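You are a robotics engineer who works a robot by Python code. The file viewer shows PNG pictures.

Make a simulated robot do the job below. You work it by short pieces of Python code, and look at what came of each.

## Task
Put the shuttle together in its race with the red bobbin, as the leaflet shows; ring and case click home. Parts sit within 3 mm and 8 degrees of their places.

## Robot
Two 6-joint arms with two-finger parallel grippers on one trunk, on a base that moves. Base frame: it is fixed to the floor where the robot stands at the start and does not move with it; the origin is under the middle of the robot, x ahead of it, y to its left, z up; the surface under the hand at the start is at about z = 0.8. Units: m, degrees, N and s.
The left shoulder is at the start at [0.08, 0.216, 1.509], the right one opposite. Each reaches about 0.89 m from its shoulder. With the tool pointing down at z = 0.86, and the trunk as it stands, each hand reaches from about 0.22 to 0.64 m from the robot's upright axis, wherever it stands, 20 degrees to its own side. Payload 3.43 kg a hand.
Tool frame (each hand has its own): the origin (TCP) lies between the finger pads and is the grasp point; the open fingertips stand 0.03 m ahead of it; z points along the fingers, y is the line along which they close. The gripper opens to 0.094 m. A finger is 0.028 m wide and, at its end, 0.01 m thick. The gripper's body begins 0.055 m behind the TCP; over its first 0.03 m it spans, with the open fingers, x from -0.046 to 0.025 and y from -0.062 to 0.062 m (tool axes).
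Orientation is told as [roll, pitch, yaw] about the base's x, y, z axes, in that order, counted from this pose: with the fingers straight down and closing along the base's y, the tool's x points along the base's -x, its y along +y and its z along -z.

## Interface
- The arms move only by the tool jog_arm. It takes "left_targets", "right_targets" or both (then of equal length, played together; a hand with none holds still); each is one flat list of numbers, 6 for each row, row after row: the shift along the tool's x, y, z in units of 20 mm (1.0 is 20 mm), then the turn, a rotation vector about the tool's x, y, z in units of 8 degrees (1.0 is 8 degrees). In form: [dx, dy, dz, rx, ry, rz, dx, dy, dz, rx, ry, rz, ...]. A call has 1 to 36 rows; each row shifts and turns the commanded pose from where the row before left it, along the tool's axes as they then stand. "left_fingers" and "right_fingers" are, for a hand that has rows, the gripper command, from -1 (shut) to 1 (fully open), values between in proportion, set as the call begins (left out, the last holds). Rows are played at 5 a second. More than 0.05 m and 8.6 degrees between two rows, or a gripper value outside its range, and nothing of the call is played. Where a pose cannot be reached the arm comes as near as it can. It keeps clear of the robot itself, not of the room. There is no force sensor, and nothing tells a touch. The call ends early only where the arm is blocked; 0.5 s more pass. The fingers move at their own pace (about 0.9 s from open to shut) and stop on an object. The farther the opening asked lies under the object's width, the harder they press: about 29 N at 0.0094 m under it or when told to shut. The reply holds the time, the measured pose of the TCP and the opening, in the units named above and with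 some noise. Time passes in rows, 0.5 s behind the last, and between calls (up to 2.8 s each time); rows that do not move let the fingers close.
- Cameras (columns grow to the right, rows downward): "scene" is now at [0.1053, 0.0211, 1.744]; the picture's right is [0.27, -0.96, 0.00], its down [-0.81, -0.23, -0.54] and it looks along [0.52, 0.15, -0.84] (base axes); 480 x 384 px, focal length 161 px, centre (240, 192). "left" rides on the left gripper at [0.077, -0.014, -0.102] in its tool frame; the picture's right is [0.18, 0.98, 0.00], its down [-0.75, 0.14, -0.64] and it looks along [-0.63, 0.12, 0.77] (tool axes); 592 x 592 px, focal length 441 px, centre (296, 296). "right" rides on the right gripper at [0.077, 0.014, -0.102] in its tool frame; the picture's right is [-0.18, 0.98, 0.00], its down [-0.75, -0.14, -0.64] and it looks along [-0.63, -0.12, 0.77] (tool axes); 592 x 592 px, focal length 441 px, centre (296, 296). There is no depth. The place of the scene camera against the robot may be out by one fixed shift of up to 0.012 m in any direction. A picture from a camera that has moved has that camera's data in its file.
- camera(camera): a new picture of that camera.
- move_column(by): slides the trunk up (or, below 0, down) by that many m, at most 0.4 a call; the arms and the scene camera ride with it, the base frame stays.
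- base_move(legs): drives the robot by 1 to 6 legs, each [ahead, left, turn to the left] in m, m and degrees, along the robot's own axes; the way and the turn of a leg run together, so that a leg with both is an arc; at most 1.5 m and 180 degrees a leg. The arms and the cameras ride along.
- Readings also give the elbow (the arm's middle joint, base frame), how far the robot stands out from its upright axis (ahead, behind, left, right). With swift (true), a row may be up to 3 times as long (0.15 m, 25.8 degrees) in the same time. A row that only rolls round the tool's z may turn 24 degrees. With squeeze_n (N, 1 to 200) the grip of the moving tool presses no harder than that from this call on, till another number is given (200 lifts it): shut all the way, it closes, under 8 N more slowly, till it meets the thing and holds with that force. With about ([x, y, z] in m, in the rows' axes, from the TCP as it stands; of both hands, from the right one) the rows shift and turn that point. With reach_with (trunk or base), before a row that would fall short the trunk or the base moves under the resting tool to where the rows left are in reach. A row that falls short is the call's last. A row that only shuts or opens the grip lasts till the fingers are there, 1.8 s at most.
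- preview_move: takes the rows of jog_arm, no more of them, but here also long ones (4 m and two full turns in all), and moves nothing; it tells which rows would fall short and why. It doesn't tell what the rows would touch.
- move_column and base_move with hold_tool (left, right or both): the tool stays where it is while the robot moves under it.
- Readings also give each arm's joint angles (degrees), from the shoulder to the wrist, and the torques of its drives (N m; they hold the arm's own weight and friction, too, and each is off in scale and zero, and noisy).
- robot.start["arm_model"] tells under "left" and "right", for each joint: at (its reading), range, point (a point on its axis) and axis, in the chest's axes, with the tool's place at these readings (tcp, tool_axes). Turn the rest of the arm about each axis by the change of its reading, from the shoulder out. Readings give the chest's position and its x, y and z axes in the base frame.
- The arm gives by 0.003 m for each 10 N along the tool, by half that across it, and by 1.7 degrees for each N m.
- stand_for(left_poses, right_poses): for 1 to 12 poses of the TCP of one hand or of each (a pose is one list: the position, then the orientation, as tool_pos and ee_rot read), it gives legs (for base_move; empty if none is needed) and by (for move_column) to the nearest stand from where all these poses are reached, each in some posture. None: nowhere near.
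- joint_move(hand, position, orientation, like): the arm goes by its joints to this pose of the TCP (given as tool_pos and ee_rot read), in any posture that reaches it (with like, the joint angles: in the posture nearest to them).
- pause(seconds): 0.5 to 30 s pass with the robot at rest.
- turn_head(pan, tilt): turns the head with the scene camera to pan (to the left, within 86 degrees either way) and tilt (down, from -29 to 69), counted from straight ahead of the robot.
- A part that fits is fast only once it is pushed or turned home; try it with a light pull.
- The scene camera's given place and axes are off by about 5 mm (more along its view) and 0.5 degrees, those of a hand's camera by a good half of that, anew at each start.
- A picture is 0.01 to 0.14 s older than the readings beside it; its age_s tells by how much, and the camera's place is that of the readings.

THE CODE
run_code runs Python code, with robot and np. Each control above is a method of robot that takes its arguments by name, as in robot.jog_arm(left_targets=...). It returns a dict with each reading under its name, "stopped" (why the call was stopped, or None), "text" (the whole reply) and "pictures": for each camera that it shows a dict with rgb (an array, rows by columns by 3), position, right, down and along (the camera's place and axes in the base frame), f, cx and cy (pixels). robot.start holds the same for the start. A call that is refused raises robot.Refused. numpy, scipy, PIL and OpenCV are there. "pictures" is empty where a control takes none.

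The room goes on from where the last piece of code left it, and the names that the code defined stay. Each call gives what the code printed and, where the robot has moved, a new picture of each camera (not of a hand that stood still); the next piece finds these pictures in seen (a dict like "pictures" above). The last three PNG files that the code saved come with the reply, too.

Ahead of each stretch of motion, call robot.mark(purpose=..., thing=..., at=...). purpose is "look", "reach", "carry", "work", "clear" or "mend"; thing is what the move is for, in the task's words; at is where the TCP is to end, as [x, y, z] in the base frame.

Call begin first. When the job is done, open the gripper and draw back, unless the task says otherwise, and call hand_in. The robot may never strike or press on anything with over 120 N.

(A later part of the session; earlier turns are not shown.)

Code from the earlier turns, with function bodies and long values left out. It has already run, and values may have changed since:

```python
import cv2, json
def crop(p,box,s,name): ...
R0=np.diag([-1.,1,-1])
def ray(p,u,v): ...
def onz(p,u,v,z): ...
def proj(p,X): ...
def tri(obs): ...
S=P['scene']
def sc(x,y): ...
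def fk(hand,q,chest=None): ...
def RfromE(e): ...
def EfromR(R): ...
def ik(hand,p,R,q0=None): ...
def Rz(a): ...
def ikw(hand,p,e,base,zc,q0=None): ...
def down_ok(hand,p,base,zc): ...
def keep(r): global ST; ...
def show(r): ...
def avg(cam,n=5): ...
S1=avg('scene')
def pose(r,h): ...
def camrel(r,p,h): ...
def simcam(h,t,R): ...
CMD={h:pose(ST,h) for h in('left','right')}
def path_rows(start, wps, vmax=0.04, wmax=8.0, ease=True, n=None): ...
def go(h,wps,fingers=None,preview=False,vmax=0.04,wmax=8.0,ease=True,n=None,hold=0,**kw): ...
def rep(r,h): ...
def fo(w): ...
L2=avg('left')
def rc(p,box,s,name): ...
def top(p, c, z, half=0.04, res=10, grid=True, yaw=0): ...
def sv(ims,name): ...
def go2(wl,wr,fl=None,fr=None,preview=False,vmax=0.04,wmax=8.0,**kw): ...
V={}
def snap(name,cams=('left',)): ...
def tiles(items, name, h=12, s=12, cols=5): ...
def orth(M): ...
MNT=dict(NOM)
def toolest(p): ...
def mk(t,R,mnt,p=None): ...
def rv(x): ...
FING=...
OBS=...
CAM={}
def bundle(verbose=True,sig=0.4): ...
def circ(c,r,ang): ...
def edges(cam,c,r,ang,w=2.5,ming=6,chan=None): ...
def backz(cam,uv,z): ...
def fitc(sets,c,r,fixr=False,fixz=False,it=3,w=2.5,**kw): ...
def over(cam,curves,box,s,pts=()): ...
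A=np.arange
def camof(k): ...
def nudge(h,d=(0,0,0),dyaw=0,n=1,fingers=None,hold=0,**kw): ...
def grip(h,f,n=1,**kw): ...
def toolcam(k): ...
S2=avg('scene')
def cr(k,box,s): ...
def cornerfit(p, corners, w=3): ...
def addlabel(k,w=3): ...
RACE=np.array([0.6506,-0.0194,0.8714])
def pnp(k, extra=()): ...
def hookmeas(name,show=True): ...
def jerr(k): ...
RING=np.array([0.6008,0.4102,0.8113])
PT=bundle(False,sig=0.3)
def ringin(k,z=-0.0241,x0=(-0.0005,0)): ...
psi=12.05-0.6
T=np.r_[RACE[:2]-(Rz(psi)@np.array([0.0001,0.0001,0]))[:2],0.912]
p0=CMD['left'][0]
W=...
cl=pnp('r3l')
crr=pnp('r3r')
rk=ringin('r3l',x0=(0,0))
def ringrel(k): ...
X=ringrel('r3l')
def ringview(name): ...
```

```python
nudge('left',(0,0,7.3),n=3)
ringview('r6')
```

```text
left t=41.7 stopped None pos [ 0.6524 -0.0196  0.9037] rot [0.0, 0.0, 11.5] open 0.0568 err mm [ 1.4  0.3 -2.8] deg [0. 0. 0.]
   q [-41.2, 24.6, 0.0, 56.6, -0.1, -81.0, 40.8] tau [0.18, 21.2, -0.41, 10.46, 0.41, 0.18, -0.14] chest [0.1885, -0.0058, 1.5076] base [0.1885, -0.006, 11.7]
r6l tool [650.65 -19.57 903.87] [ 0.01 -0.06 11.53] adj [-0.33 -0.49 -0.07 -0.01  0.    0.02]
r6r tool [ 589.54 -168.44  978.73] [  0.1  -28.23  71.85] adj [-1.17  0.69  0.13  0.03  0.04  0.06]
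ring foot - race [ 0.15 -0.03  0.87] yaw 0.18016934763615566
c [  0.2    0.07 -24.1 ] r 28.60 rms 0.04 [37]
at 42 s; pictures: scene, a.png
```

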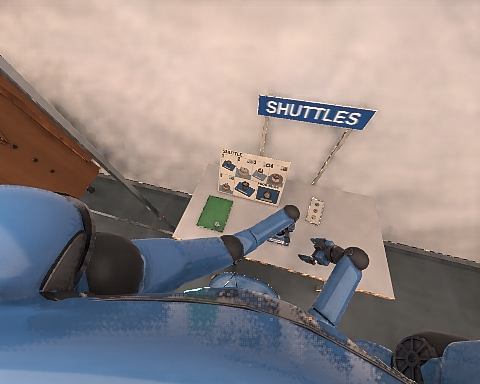

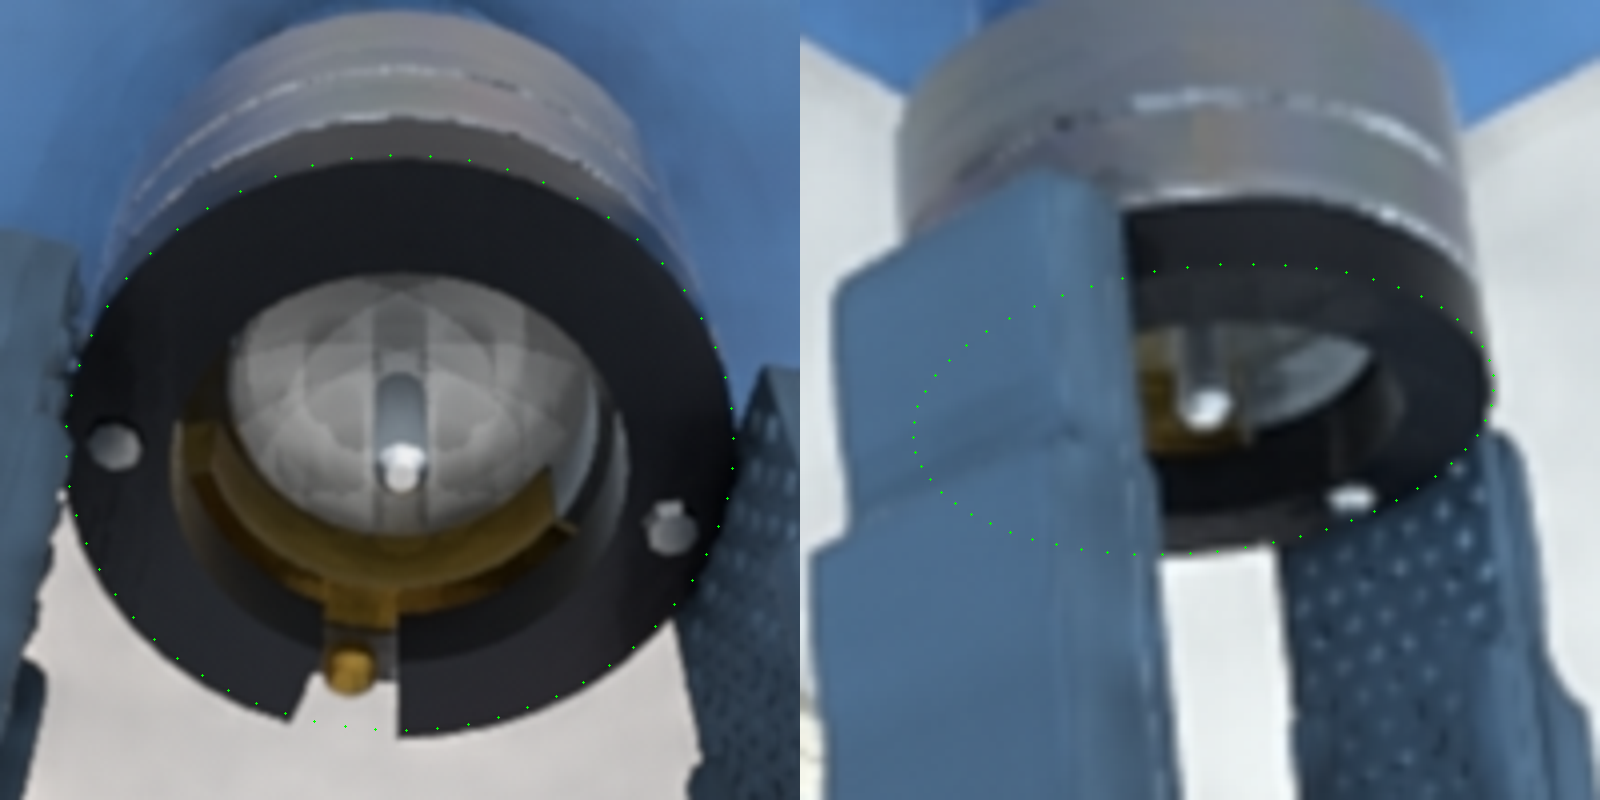

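```python
S3=avg('scene',8);crop(S3,(296,190,336,232),22,'a.png')
print(onz(S3,*(proj(S3,RACE+[0,0,0.008])),0.88), proj(S3,PT['s1']),proj(S3,PT['s4']))
for k,box in(('i1l',(0,305,80,410)),):crop(V[k],box,8,'b.png')
tiles([(S,170+883/7,120+400/7,'red0'),(S1,316,211,'red1'),(S3,316,211,'red3')],'c.png',h=10,s=20,cols=3)
```

```text
[ 0.6503 -0.0194  0.88  ] [286.5739 243.768 ] [268.7669 226.2591]
at 42 s; pictures: a.png, b.png, c.png
```

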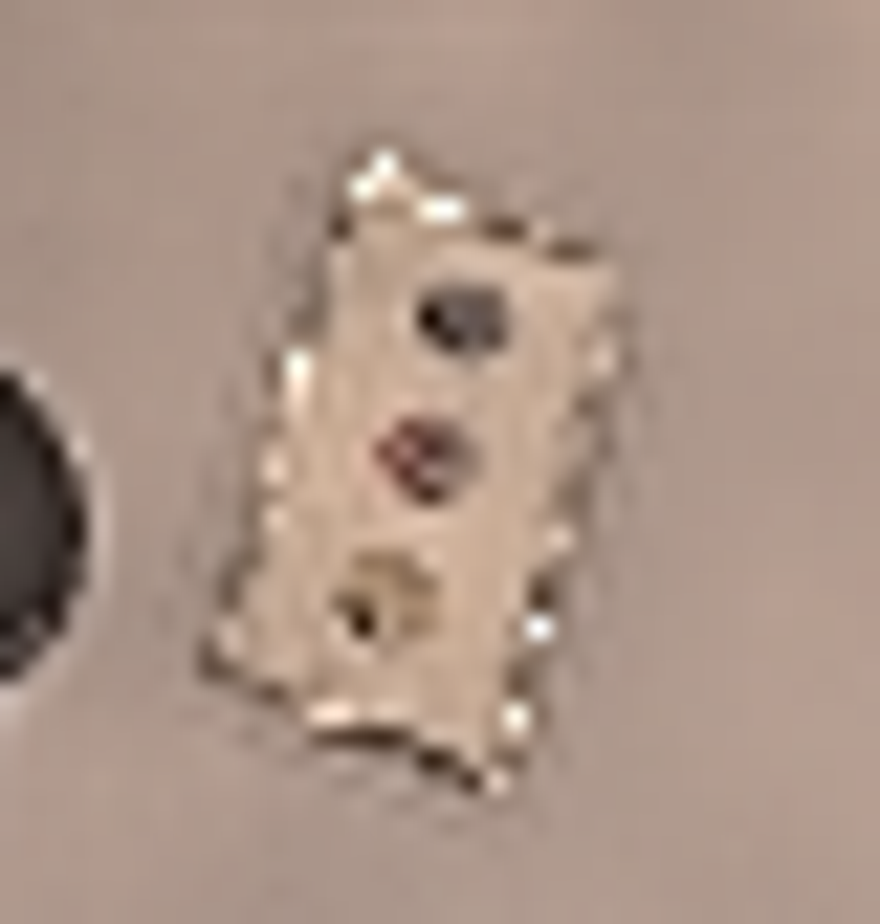

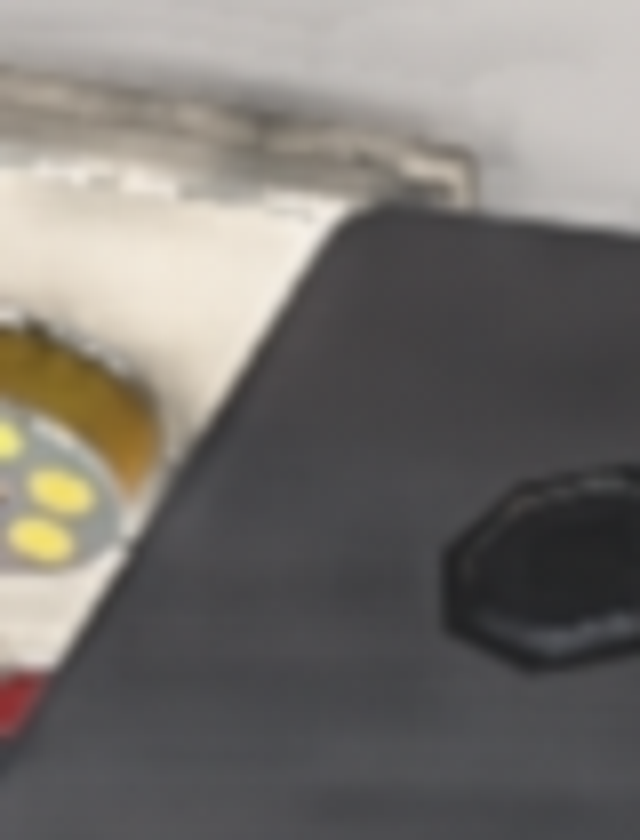

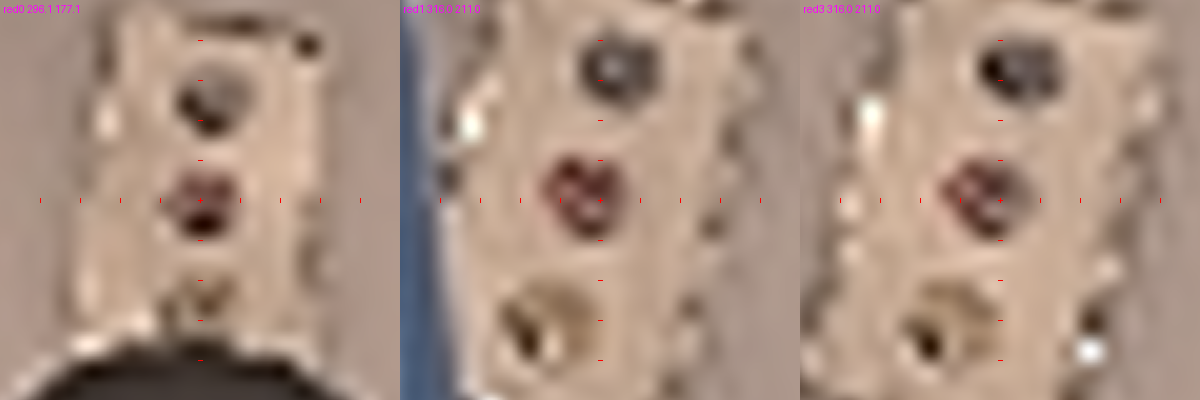

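```python
print(onz(S,296.2,177.3,0.812),onz(S1,315.2,210.8,0.812),onz(S3,315.4,210.9,0.812))
print('yellow',onz(S3,313.6,217.3,0.812),'blue',onz(S3,317,204.5,0.812),onz(CAM['i1l'],-1,305+495/8,0.816))
print('scene check ring',onz(S2,190+211/10,190+217/10,0.811),RING)
for uv in((296+370/22,190+170/22),(296+615/22,190+265/22),(296+500/22,190+780/22),(296+205/22,190+660/22)):print(onz(S3,*uv,0.808))
B=(0.1878,-0.006,12.0)
BOB=np.array([0.908,-0.178,0.816])
for zc in(1.42,1.40,1.38,1.36,1.34,1.32):
    print(zc,[ (ikw('right',[BOB[0],BOB[1],z],[0,0,12],B,zc)[0][[3,5]].round(0).tolist(),round(ikw('right',[BOB[0],BOB[1],z],[0,0,12],B,zc)[1],3)) for z in(0.838,0.90)],
      'race',[(ikw('right',[RACE[0],RACE[1],z],[0,0,12],B,zc)[0][[3,5]].round(0).tolist(),round(ikw('right',[RACE[0],RACE[1],z],[0,0,12],B,zc)[1],3)) for z in(0.91,0.935)])
```

```text
[ 0.9117 -0.1784  0.812 ] [ 0.9093 -0.1792  0.812 ] [ 0.9095 -0.18    0.812 ]
yellow [ 0.8602 -0.1806  0.812 ] blue [ 0.9607 -0.1781  0.812 ] [ 0.8551 -0.1801  0.816 ]
scene check ring [0.5957 0.4076 0.811 ] [0.6008 0.4102 0.8113]
[ 1.0024 -0.1419  0.808 ]
[ 1.0034 -0.2155  0.808 ]
[ 0.8236 -0.2224  0.808 ]
[ 0.8207 -0.1405  0.808 ]
1.42 [([12.0, -58.0], np.float64(0.118)), ([30.0, -78.0], np.float64(0.0))] race [([101.0, -106.0], np.float64(0.0)), ([104.0, -110.0], np.float64(0.0))]
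1.4 [([12.0, -62.0], np.float64(0.062)), ([38.0, -84.0], np.float64(0.0))] race [([104.0, -110.0], np.float64(0.0)), ([107.0, -114.0], np.float64(0.0))]
1.38 [([12.0, -67.0], np.float64(0.012)), ([44.0, -89.0], np.float64(0.0))] race [([106.0, -113.0], np.float64(0.0)), ([111.0, -115.0], np.float64(0.047))]
1.36 [([29.0, -78.0], np.float64(0.0)), ([49.0, -93.0], np.float64(0.0))] race [([110.0, -115.0], np.float64(0.03)), ([115.0, -115.0], np.float64(0.111))]
1.34 [([38.0, -84.0], np.float64(0.0)), ([53.0, -97.0], np.float64(0.0))] race [([114.0, -115.0], np.float64(0.095)), ([119.0, -115.0], np.float64(0.174))]
1.32 [([44.0, -88.0], np.float64(0.0)), ([56.0, -100.0], np.float64(0.0))] race [([118.0, -115.0], np.float64(0.158)), ([123.0, -115.0], np.float64(0.235))]
at 42 s; pictures: none, as the robot has not moved
```

```python
p0=CMD['left'][0]
WL=[(p0+[0,0,0.025],[0,0,11.5]),([0.60,0.05,0.975],[0,-12,-20]),([0.545,0.10,1.012],[0,-24,-55])]
c=simcam('left',np.array(WL[-1][0]),RfromE(WL[-1][1]));print(proj(c,RACE),np.linalg.norm(c['position']-RACE),ikw('left',*WL[-1],B,1.5085))
WR=[([0.75,-0.178,1.02],[0,-12,35]),([0.907,-0.179,1.035],[0,0,3])]
print(ikw('right',*WR[-1],B,1.5085))
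go2(WL,WR,preview=True)
```

```text
[298.385  217.7583] 0.3397636303159471 (array([-22.8858, -11.1953,   0.    , 117.4155,  16.4652, -88.5672, -41.9537]), np.float64(3.4722872344986777e-12))
(array([  9.9451,  44.1405,   0.    ,  46.3293,   0.0014, -90.4736,  -0.9423]), np.float64(2.878214303022245e-15))
11 every row is in reach
at 42 s; pictures: scene
```

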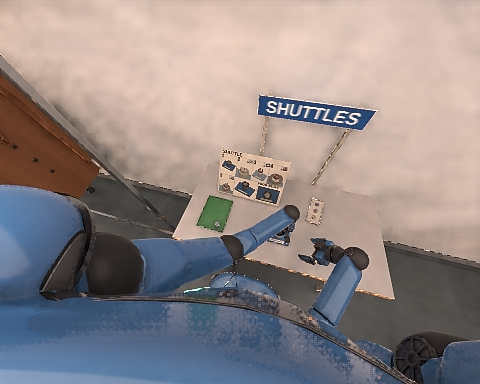

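```python
robot.mark(purpose='clear',thing='ring',at=WL[-1][0])
grip('left',fo(0.072))
snap('r7');pnp('r7l');crop(V['r7l'],(200,115,400,315),4,'b.png')
assert ST['left_opening']>0.068
robot.mark(purpose='reach',thing='red bobbin',at=[0.909,-0.179,0.841])
r=go2(WL,WR,fr=fo(0.042))
snap('b0',('left','right'))
z0=r['chest position'][2]
r=keep(robot.move_column(by=-0.145));dz=r['chest position'][2]-z0;print(dz)
for h in CMD:CMD[h]=(CMD[h][0]+[0,0,-0.145],CMD[h][1]);rep(r,h)
snap('b1',('right',))
crop(V['b1r'],(200,60,400,300),5,'a.png')
```

```text
left t=42.7 stopped None pos [ 0.6528 -0.0206  0.906 ] rot [0.0, 0.0, 11.5] open 0.0717 err mm [ 1.8 -0.7 -0.5] deg [0. 0. 0.]
   q [-41.3, 24.8, 0.0, 56.6, -0.1, -81.3, 40.8] tau [0.52, 17.45, -0.2, 8.51, 0.01, -0.03, -0.08] chest [0.1866, -0.0059, 1.5089] base [0.1884, -0.006, 11.7]
r7l tool [651.43 -20.91 906.99] [-0.06 -0.07 11.51] adj [-0.94 -0.03  0.44  0.    0.02 -0.02]
left t=45.4 stopped None pos [0.5454 0.1003 1.0118] rot [-0.1, -24.1, -54.8] open 0.0717 err mm [ 0.4  0.3 -0.2] deg [-0.1  0.   0.2]
   q [-22.8, -11.0, 0.0, 117.3, 16.6, -88.6, -42.0] tau [0.07, 6.21, -0.28, 9.25, 0.24, 0.42, -0.04] chest [0.1862, -0.006, 1.5088] base [0.1884, -0.006, 11.7]
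right t=45.4 stopped None pos [ 0.9089 -0.1804  1.0339] rot [0.1, 0.2, 2.9] open 0.0426 err mm [ 1.9 -1.4 -1.1] deg [ 0.1  0.2 -0.1]
   q [10.1, 45.0, 0.0, 44.7, 0.1, -89.8, -1.0] tau [-0.81, 19.7, -0.08, 4.67, 0.03, -0.07, -0.12] chest [0.1862, -0.006, 1.5088] base [0.1884, -0.006, 11.7]
-0.14490000000000003
left t=47.8 stopped None pos [0.546  0.1012 0.8686] rot [-0.2, -24.1, -54.8] open 0.0717 err mm [1.  1.2 1.6] deg [-0.2  0.1  0.1]
   q [-22.7, -10.9, 0.0, 117.3, 16.6, -88.8, -41.9] tau [0.39, 6.11, -0.25, 9.12, 0.35, 0.41, -0.12] chest [0.1874, -0.0055, 1.3639] base [0.1885, -0.006, 11.7]
right t=47.8 stopped None pos [ 0.9092 -0.1811  0.8904] rot [0.1, 0.1, 2.9] open 0.0426 err mm [ 2.2 -2.1  0.4] deg [ 0.1  0.1 -0.1]
   q [10.1, 44.9, 0.0, 44.8, 0.1, -89.7, -1.1] tau [-0.6, 20.31, 0.02, 4.3, 0.02, -0.02, -0.07] chest [0.1874, -0.0055, 1.3639] base [0.1885, -0.006, 11.7]
at 48 s; pictures: scene, right, left, b.png, a.png
```

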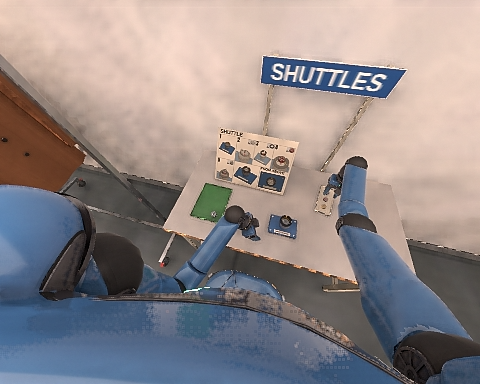

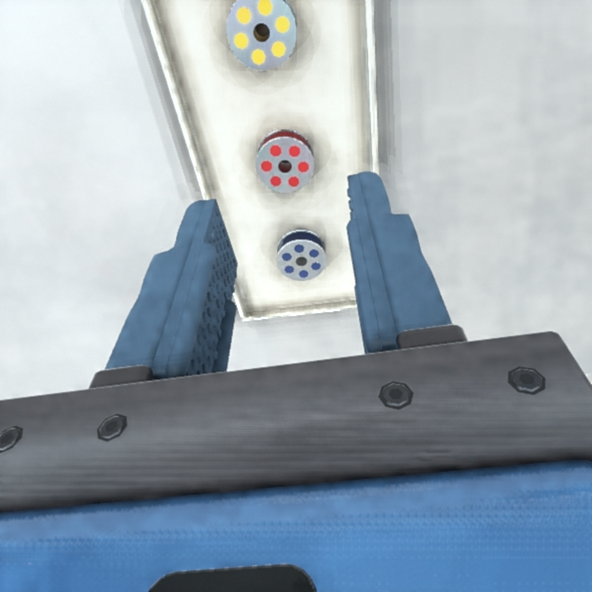

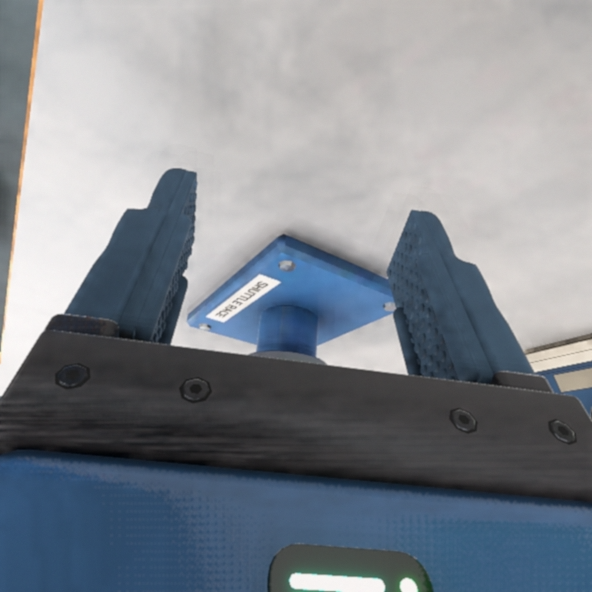

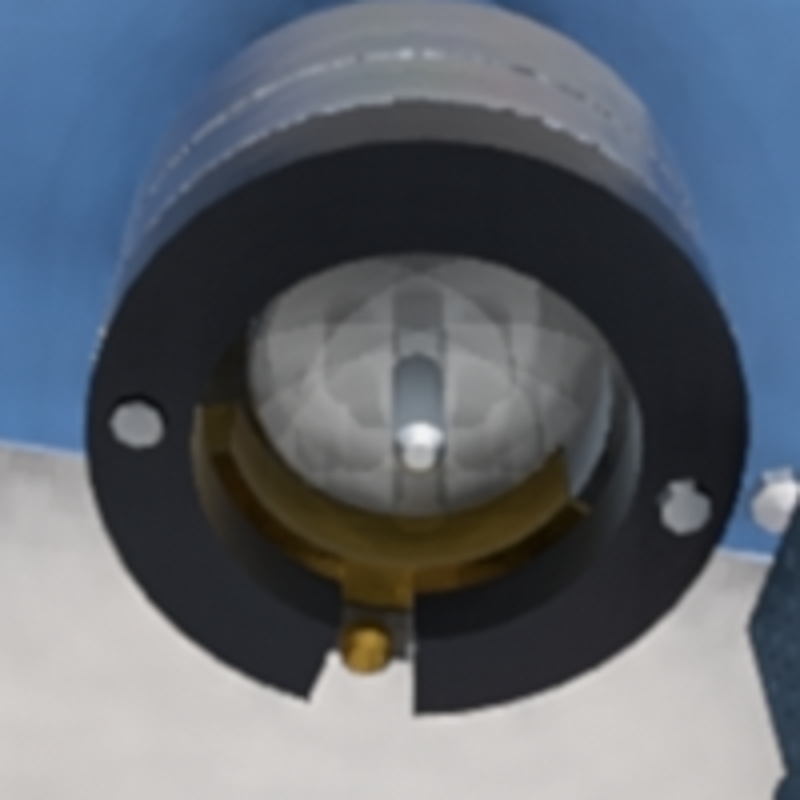

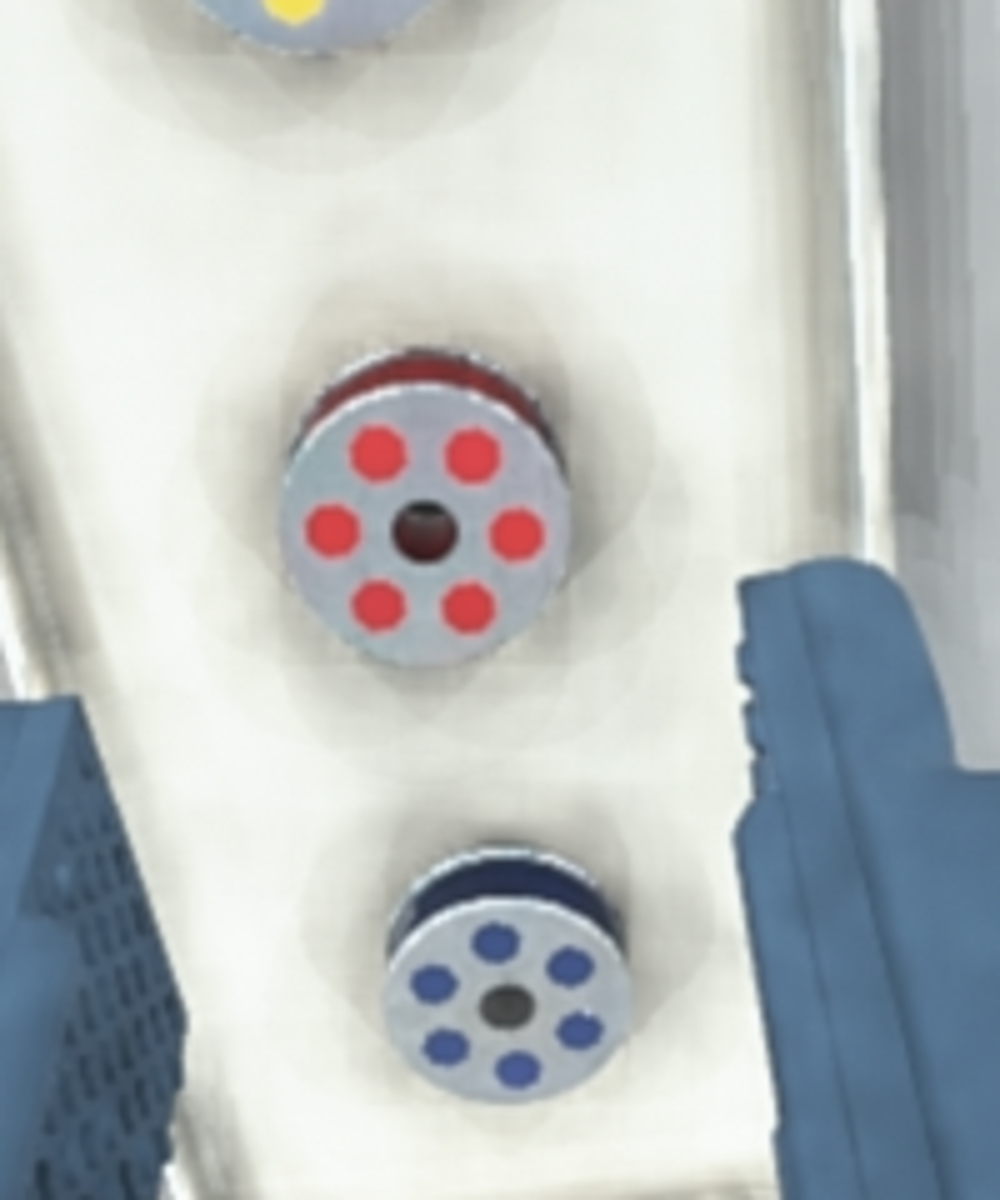

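```python
B0,B1=V['b0r'],V['b1r'];c0=camof('b0r');c1=camof('b1r')
def blob(p,u,v,h=6,dark=True,chan=(0,1,0)):
    g=p['rgb'].astype(float)@np.array(chan,float);u0,v0=int(u)-h,int(v)-h;w=g[v0:v0+2*h+1,u0:u0+2*h+1]
    if dark:w=-w
    bg=np.median(np.r_[w[0],w[-1],w[:,0],w[:,-1]]);fg=np.median(w[h-1:h+2,h-1:h+2]);a=np.clip((w-bg)/(fg-bg),0,1);a=np.clip((a-.25)/.5,0,1)
    n,l=cv2.connectedComponents((a>0).astype(np.uint8));a=a*(l==l[h,h]);yy,xx=np.mgrid[:2*h+1,:2*h+1]
    return u0+(a*xx).sum()/a.sum()+.5,v0+(a*yy).sum()/a.sum()+.5
pts1={'y':(261.5,32),'r':(285,166.4),'b':(301.4,261.4)}
it=[]
for n,uv in pts1.items():
    X=onz(c1,*uv,0.814);it+=[(B1,*uv,n),(B0,*proj(c0,X),n)]
it+=[(B1,349,175.5,'fa'),(B1,215.7,199,'fb'),(B1,237.3,265,'fc'),(V['b0l'],298,218,'race')]
tiles(it,'a.png',h=14,s=10)
crop(B0,(200,0,400,200),5,'b.png')
```

```text
b0r tool [ 0.9086 -0.1814  1.0341] [0.08 0.13 2.9 ]
b1r tool [ 0.9093 -0.1806  0.8897] [0.08 0.03 2.9 ]
at 48 s; pictures: a.png, b.png
```

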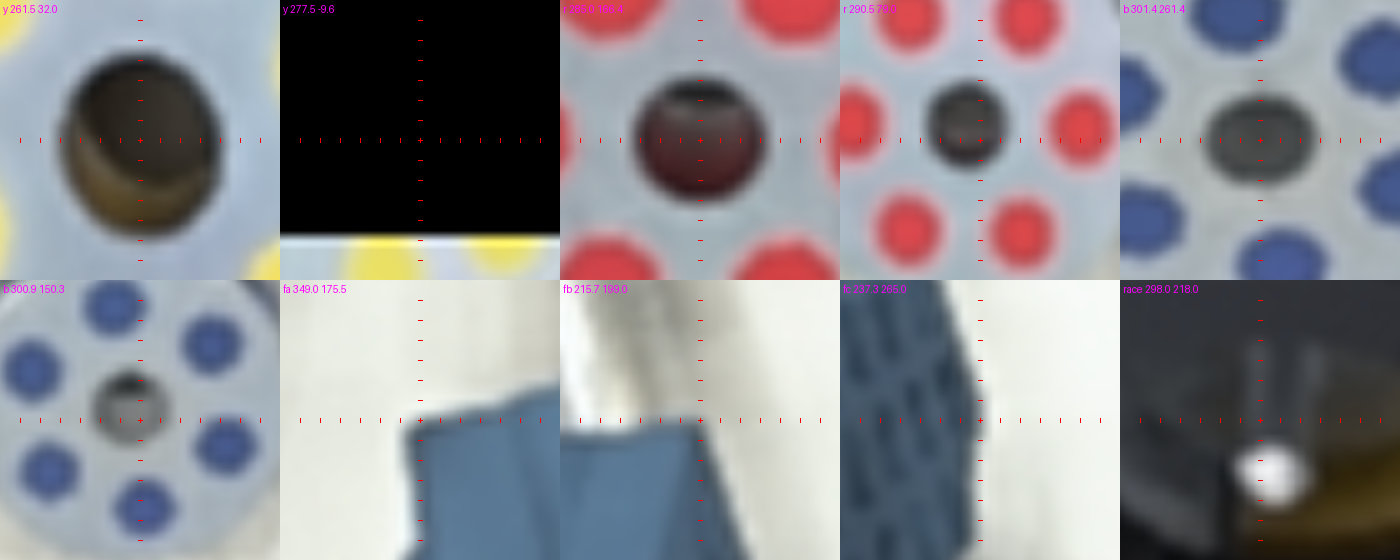

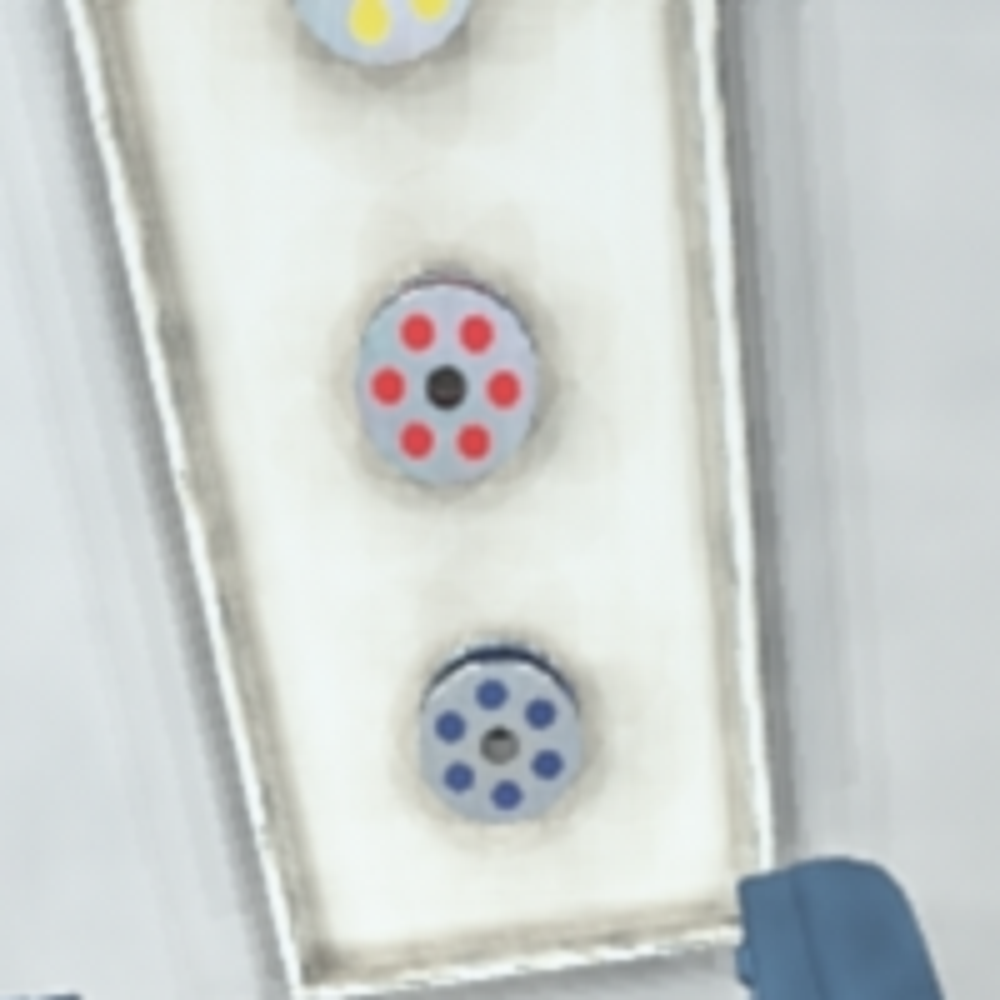

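```python
FING['right']+=[(1,1,.0426,347.4,176.4),(1,-1,.0426,215.7,199)]
OBS['red']=[('b1r',285,166.4),('b0r',289.2,77.5)];OBS['blue']=[('b1r',301.4,261.3),('b0r',299.9,149.2)]
# yellow dots (blue channel is dark there)
yd=[blob(B1,u,v,9,True,(0,0,1)) for u,v in((258,57),(279,49),(282,24),(264,7),(244,16),(241,41))];print(yd)
Y=[onz(c1,*q,0.813) for q in yd];print([proj(CAM['i1l'],y).round(1).tolist() for y in Y],[proj(c0,y).round(1).tolist() for y in Y])
tiles([(V['i1l'],7.7,366.2,'y1'),(V['i1l'],5.4,372.6,'y2'),(B0,274,4.2,'y'),(L2,5,147,'blue')],'a.png',h=14,s=12,cols=4)
PT=bundle(False,sig=0.3);print(PT['red'],PT['blue'],MNT['right'][0],CAM['b1r']['t'],CAM['b0r']['t'])
c1=CAM['b1r']
bt,br=fitc([(c1,A(0,360,3))],PT['red'],0.0118,fixz=True)
fitc([(c1,A(0,360,6))],PT['red'],0.0027,fixz=True)
for h in(0.009,0.010,0.011):fitc([(c1,A(140,220,3))],bt-[0,0,h],br,fixz=True,fixr=True)
sv(over(c1,[(circ(bt,br,A(0,360,6.)),'lime'),(circ(bt-[0,0,.010],br,A(100,260,6.)),'yellow')],(245,120,325,205),11),'b.png')
```

```text
Traceback (most recent call last):
  File "code51", line 5, in <module>
    yd=[blob(B1,u,v,9,True,(0,0,1)) for u,v in((258,57),(279,49),(282,24),(264,7),(244,16),(241,41))];print(yd)
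        ~~~~^^^^^^^^^^^^^^^^^^^^^^^
  File "code50", line 6, in blob
    bg=np.median(np.r_[w[0],w[-1],w[:,0],w[:,-1]]);fg=np.median(w[h-1:h+2,h-1:h+2]);a=np.clip((w-bg)/(fg-bg),0,1);a=np.clip((a-.25)/.5,0,1)
                       ~^^^
IndexError: index 0 is out of bounds for axis 0 with size 0
at 48 s; pictures: none, as the robot has not moved
```

```python
yd=[blob(B1,u,v,9,True,(0,0,1)) for u,v in((258,57),(279,49),(282,24),(244,16),(241,41))];print(yd)
Y=[onz(c1,*q,0.813) for q in yd];print([proj(CAM['i1l'],y).round(1).tolist() for y in Y],[proj(c0,y).round(1).tolist() for y in Y])
tiles([(V['i1l'],7.7,366.2,'y1'),(V['i1l'],5.4,372.6,'y2'),(B0,274,4.2,'y'),(L2,5,147,'blue')],'a.png',h=14,s=12,cols=4)
PT=bundle(False,sig=0.3);print(PT['red'],PT['blue'],MNT['right'][0],CAM['b1r']['t'],CAM['b0r']['t'])
c1=CAM['b1r']
bt,br=fitc([(c1,A(0,360,3))],PT['red'],0.0118,fixz=True)
fitc([(c1,A(0,360,6))],PT['red'],0.0027,fixz=True)
for h in(0.009,0.010,0.011):fitc([(c1,A(140,220,3))],bt-[0,0,h],br,fixz=True,fixr=True)
sv(over(c1,[(circ(bt,br,A(0,360,6.)),'lime'),(circ(bt-[0,0,.010],br,A(100,260,6.)),'yellow')],(245,120,325,205),11),'b.png')
```

```text
[(np.float64(258.4498482735996), np.float64(56.95993602886902)), (np.float64(278.5845059503043), np.float64(49.31732371981238)), (np.float64(282.5368134469697), np.float64(24.58025568181818)), (np.float64(243.99073128010508), np.float64(15.426609254123484)), (np.float64(241.16627594290836), np.float64(40.771530028270014))]
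[[-5.3, 371.8], [6.0, 372.4], [8.5, 366.5], [-12.2, 359.1], [-14.5, 365.2]] [[275.4, 6.1], [287.3, 1.3], [289.8, -14.0], [267.6, -19.5], [265.5, -4.0]]
[ 0.9063 -0.1825  0.8179] [ 0.9563 -0.182   0.8158] [ 0.0768  0.0172 -0.1026] [ 0.9092 -0.181   0.8897] [ 0.9087 -0.181   1.0341]
c [ 906.12 -182.48  817.88] r 12.15 rms 0.22 [112]
c [ 906.37 -182.52  817.88] r 2.72 rms 0.04 [60]
c [ 906.92 -182.54  808.88] r 12.15 rms 0.21 [27]
c [ 907.25 -182.61  807.88] r 12.15 rms 0.21 [27]
c [ 907.59 -182.69  806.88] r 12.15 rms 0.21 [27]
at 48 s; pictures: a.png, b.png
```

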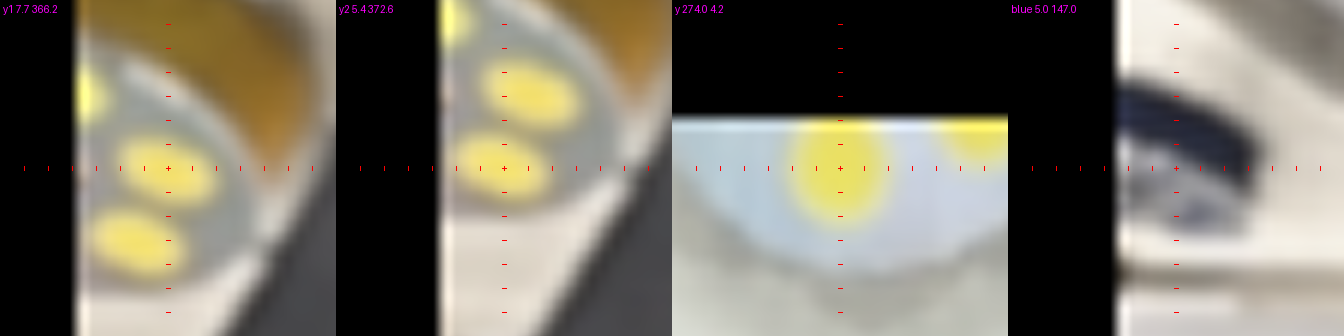

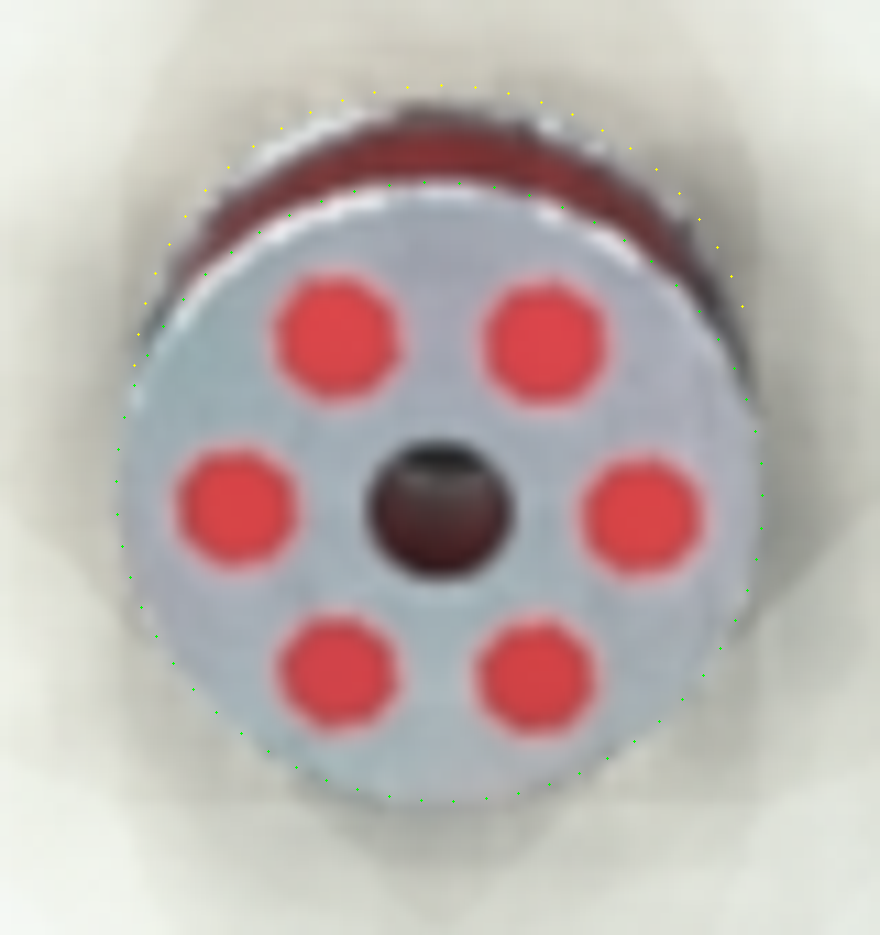

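```python
OBS['ya']=[('b1r',278.6,49.3),('i1l',5.3,372.4)];OBS['yb']=[('b1r',282.5,24.6),('i1l',7.7,366.5)];OBS['yc']=[('b1r',258.45,57.0),('b0r',274,3.6)]
PT=bundle(False,sig=0.3);print([PT[n] for n in('red','blue','ya','yb','yc')],CAM['b1r']['t'],CAM['b0r']['t'])
# one common height from the two right views, free shift between them
c0,c1=CAM['b0r'],CAM['b1r']
prs=[(OBS[n][0][1:],OBS[n][1][1:]) for n in('red','blue','yc')]
for dx,dy in((-9.3,-15.2),(9.4,-14.7),(18.3,0.7),(8.7,15.2),(-9.4,14.8),(-18.5,-0.2)):
    q1=blob(B1,285+dx,166.4+dy,8);q0=blob(B0,*(proj(c0,onz(c1,*q1,0.8145))),5);prs.append((q1,q0))
for dx,dy in((-2.3,-13),(12.5,-8),(14.5,4.7),(2.3,12.5),(-12.2,8),(-14.7,-4.4)):
    q1=blob(B1,301.4+dx,261.3+dy,7,True,(1,0,0));q0=blob(B0,*(proj(c0,onz(c1,*q1,0.8145))),5,True,(1,0,0));prs.append((q1,q0))
for z in np.arange(0.810,0.8201,0.001):
    d=np.array([onz(c1,*a,z)-onz(c0,*b,z) for a,b in prs])[:,:2]*1e3;print(round(z,3),d.mean(0).round(2),d.std(0).round(3))
```

```text
[array([ 0.9075, -0.1827,  0.8147]), array([ 0.9576, -0.182 ,  0.8138]), array([ 0.8641, -0.1785,  0.8133]), array([ 0.8567, -0.1759,  0.8133]), array([ 0.8646, -0.1857,  0.8182])] [ 0.909  -0.1809  0.8897] [ 0.909  -0.181   1.0341]
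0.81 [ 1.11 -0.22] [0.257 0.071]
0.811 [ 0.86 -0.18] [0.187 0.06 ]
0.812 [ 0.62 -0.14] [0.122 0.051]
0.813 [ 0.38 -0.1 ] [0.076 0.042]
0.814 [ 0.13 -0.06] [0.089 0.036]
0.815 [-0.11 -0.03] [0.145 0.035]
0.816 [-0.35  0.01] [0.213 0.037]
0.817 [-0.6   0.05] [0.284 0.043]
0.818 [-0.84  0.09] [0.357 0.052]
0.819 [-1.09  0.13] [0.43  0.062]
0.82 [-1.33  0.16] [0.503 0.073]
at 48 s; pictures: none, as the robot has not moved
```

```python
c1=CAM['b1r']
bt,br=fitc([(c1,A(0,360,3))],[0.9079,-0.1827,0.8134],0.01245,fixz=True)
BOB,hr_=fitc([(c1,A(0,360,6))],bt,0.0028,fixz=True)
sv(top(c1,BOB,0.810,0.06,6),'b.png')
CMD['right']=(c1['t'].copy(),c1['R'].copy())
G=np.array([BOB[0],BOB[1],0.8387])
go('right',[(G+[0,0,0.02],[0,0,2.9]),(G,[0,0,2.9])],preview=True,vmax=0.013)
r=go('right',[(G+[0,0,0.02],[0,0,2.9]),(G,[0,0,2.9])],fingers=fo(0.035),vmax=0.013)
snap('b2',('right',));c=camof('b2r')
def bobin(k,z0=-0.0253):
    tc=toolcam(k);p=V[k];u,v=proj(tc,[0,0,z0]);
    # red dots
    im=p['rgb'].astype(float);red=im[...,0]/(im[...,1]+im[...,2]+20)
    box=(int(u)-40,int(v)-32,int(u)+40,int(v)+34);w=red[box[1]:box[3],box[0]:box[2]];th=(np.percentile(w,97)+np.median(w))/2
    n,l,st,ce=cv2.connectedComponentsWithStats((w>th).astype(np.uint8))
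    D=np.array([ce[i]+box[:2]+.5 for i in range(1,n) if 60<st[i,4]<230 and st[i,2]<20])
    X=backz(tc,D,z0);m=X.mean(0);rr=np.linalg.norm((X-m)[:,:2],axis=1)
    print(k,len(D),'dots centre',(m*1e3).round(2),'radii',(rr*1e3).round(2),rr.mean()*1e3);return D
D=bobin('b2r')
Xd=np.array([onz(c1,*a,0.8134) for a,b in prs[3:9]]);print('ref dot radius',np.linalg.norm((Xd-Xd.mean(0))[:,:2],axis=1).mean()*1e3)
crop(V['b2r'],(200,160,380,300),6,'a.png')
```

```text
c [ 907.82 -182.78  813.4 ] r 12.46 rms 0.24 [113]
c [ 908.08 -182.82  813.4 ] r 2.80 rms 0.04 [60]
5 every row is in reach
right t=49.1 stopped None pos [ 0.9076 -0.1816  0.838 ] rot [0.1, 0.1, 2.9] open 0.0353 err mm [-0.5  1.2 -0.7] deg [ 0.1  0.1 -0. ]
   q [10.3, 48.5, 0.0, 28.3, 0.1, -76.9, -1.3] tau [-0.63, 19.88, -0.09, 4.22, 0.01, -0.19, -0.06] chest [0.1876, -0.0055, 1.3639] base [0.1884, -0.006, 11.7]
b2r tool [ 0.907  -0.1823  0.8382] [0.08 0.02 2.95]
b2r 6 dots centre [  1.69   0.43 -25.3 ] radii [7.81 7.83 7.81 7.82 7.79 7.76] 7.80299199801697
ref dot radius 7.805899839255166
at 49 s; pictures: scene, right, b.png, a.png
```

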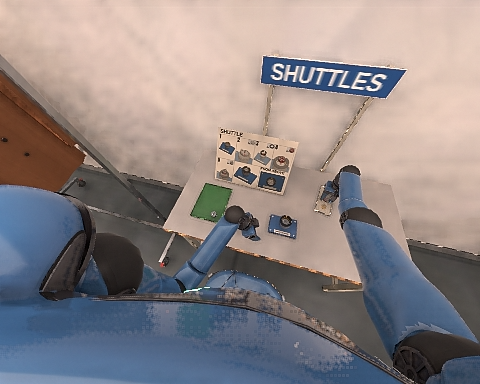

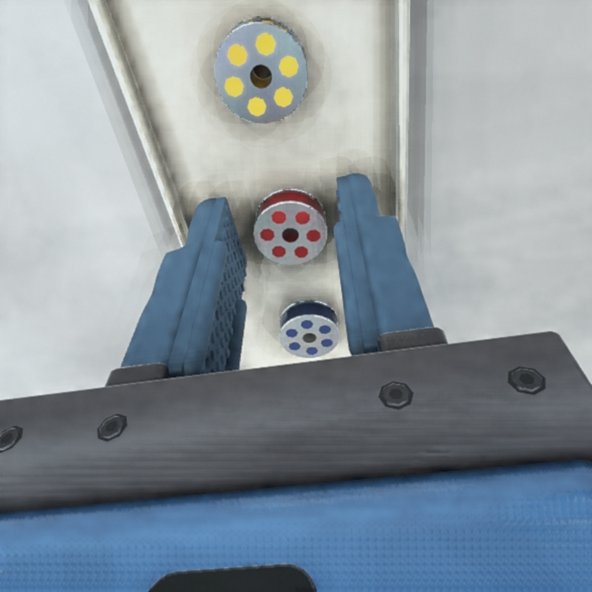

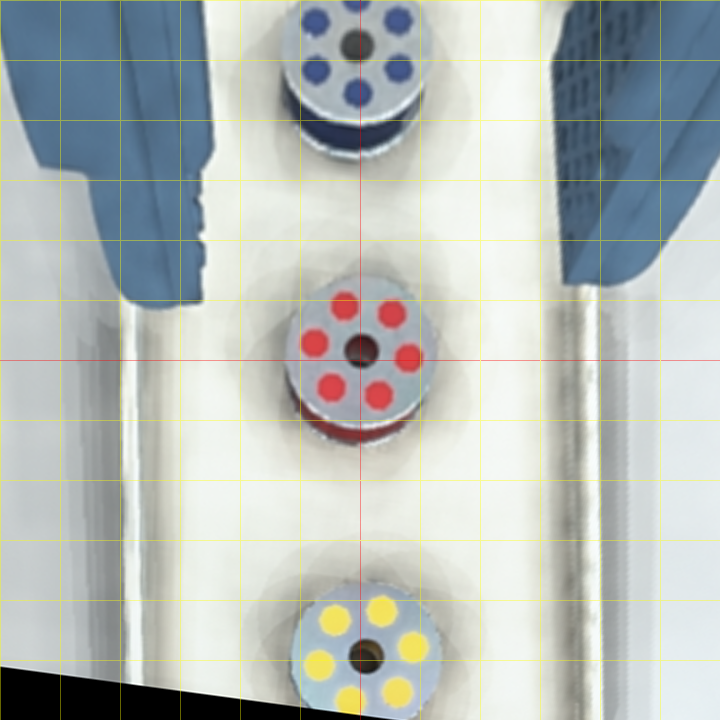

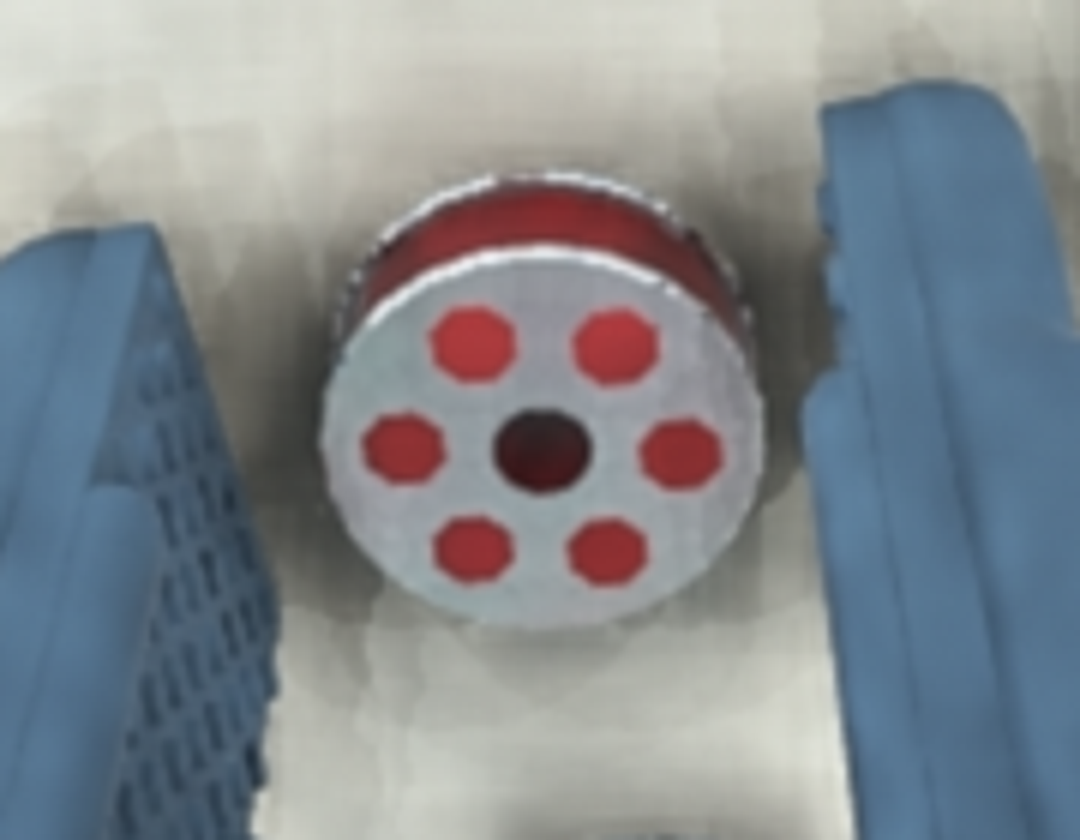

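```python
grip('right',-1,squeeze_n=7)
snap('b3',('right',));D3=bobin('b3r')
robot.mark(purpose='carry',thing='red bobbin',at=[RACE[0],RACE[1],0.9105])
nudge('right',(0,0,5),n=3)
snap('b4',('right',));D4=bobin('b4r')
sv([cr(k,(220,170,360,290),5) for k in('b3r','b4r')],'a.png')
```

```text
right t=50.7 stopped None pos [ 0.9078 -0.1811  0.8375] rot [0.1, 0.1, 2.9] open 0.0228 err mm [-0.3  1.7 -1.2] deg [ 0.1  0.1 -0. ]
   q [10.3, 48.7, 0.0, 27.9, 0.1, -76.6, -1.3] tau [-1.06, 19.86, -0.18, 4.39, 0.01, -0.13, -0.07] chest [0.1877, -0.0054, 1.3639] base [0.1884, -0.006, 11.7]
b3r 5 dots centre [  2.34  -1.64 -25.3 ] radii [8.75 7.25 6.31 8.79 7.17] 7.6547829952200495
right t=51.6 stopped None pos [ 0.9073 -0.1807  0.8424] rot [0.1, 0.1, 2.9] open 0.0228 err mm [-0.8  2.1 -1.3] deg [ 0.1  0.1 -0. ]
   q [10.3, 47.8, 0.0, 30.7, 0.1, -78.5, -1.3] tau [-0.94, 20.61, -0.17, 3.81, 0.01, -0.08, -0.08] chest [0.1877, -0.0055, 1.3639] base [0.1884, -0.006, 11.7]
b4r 5 dots centre [  2.33  -1.66 -25.3 ] radii [8.75 7.26 6.28 7.18 8.8 ] 7.6567763601807295
at 52 s; pictures: scene, right, a.png
```

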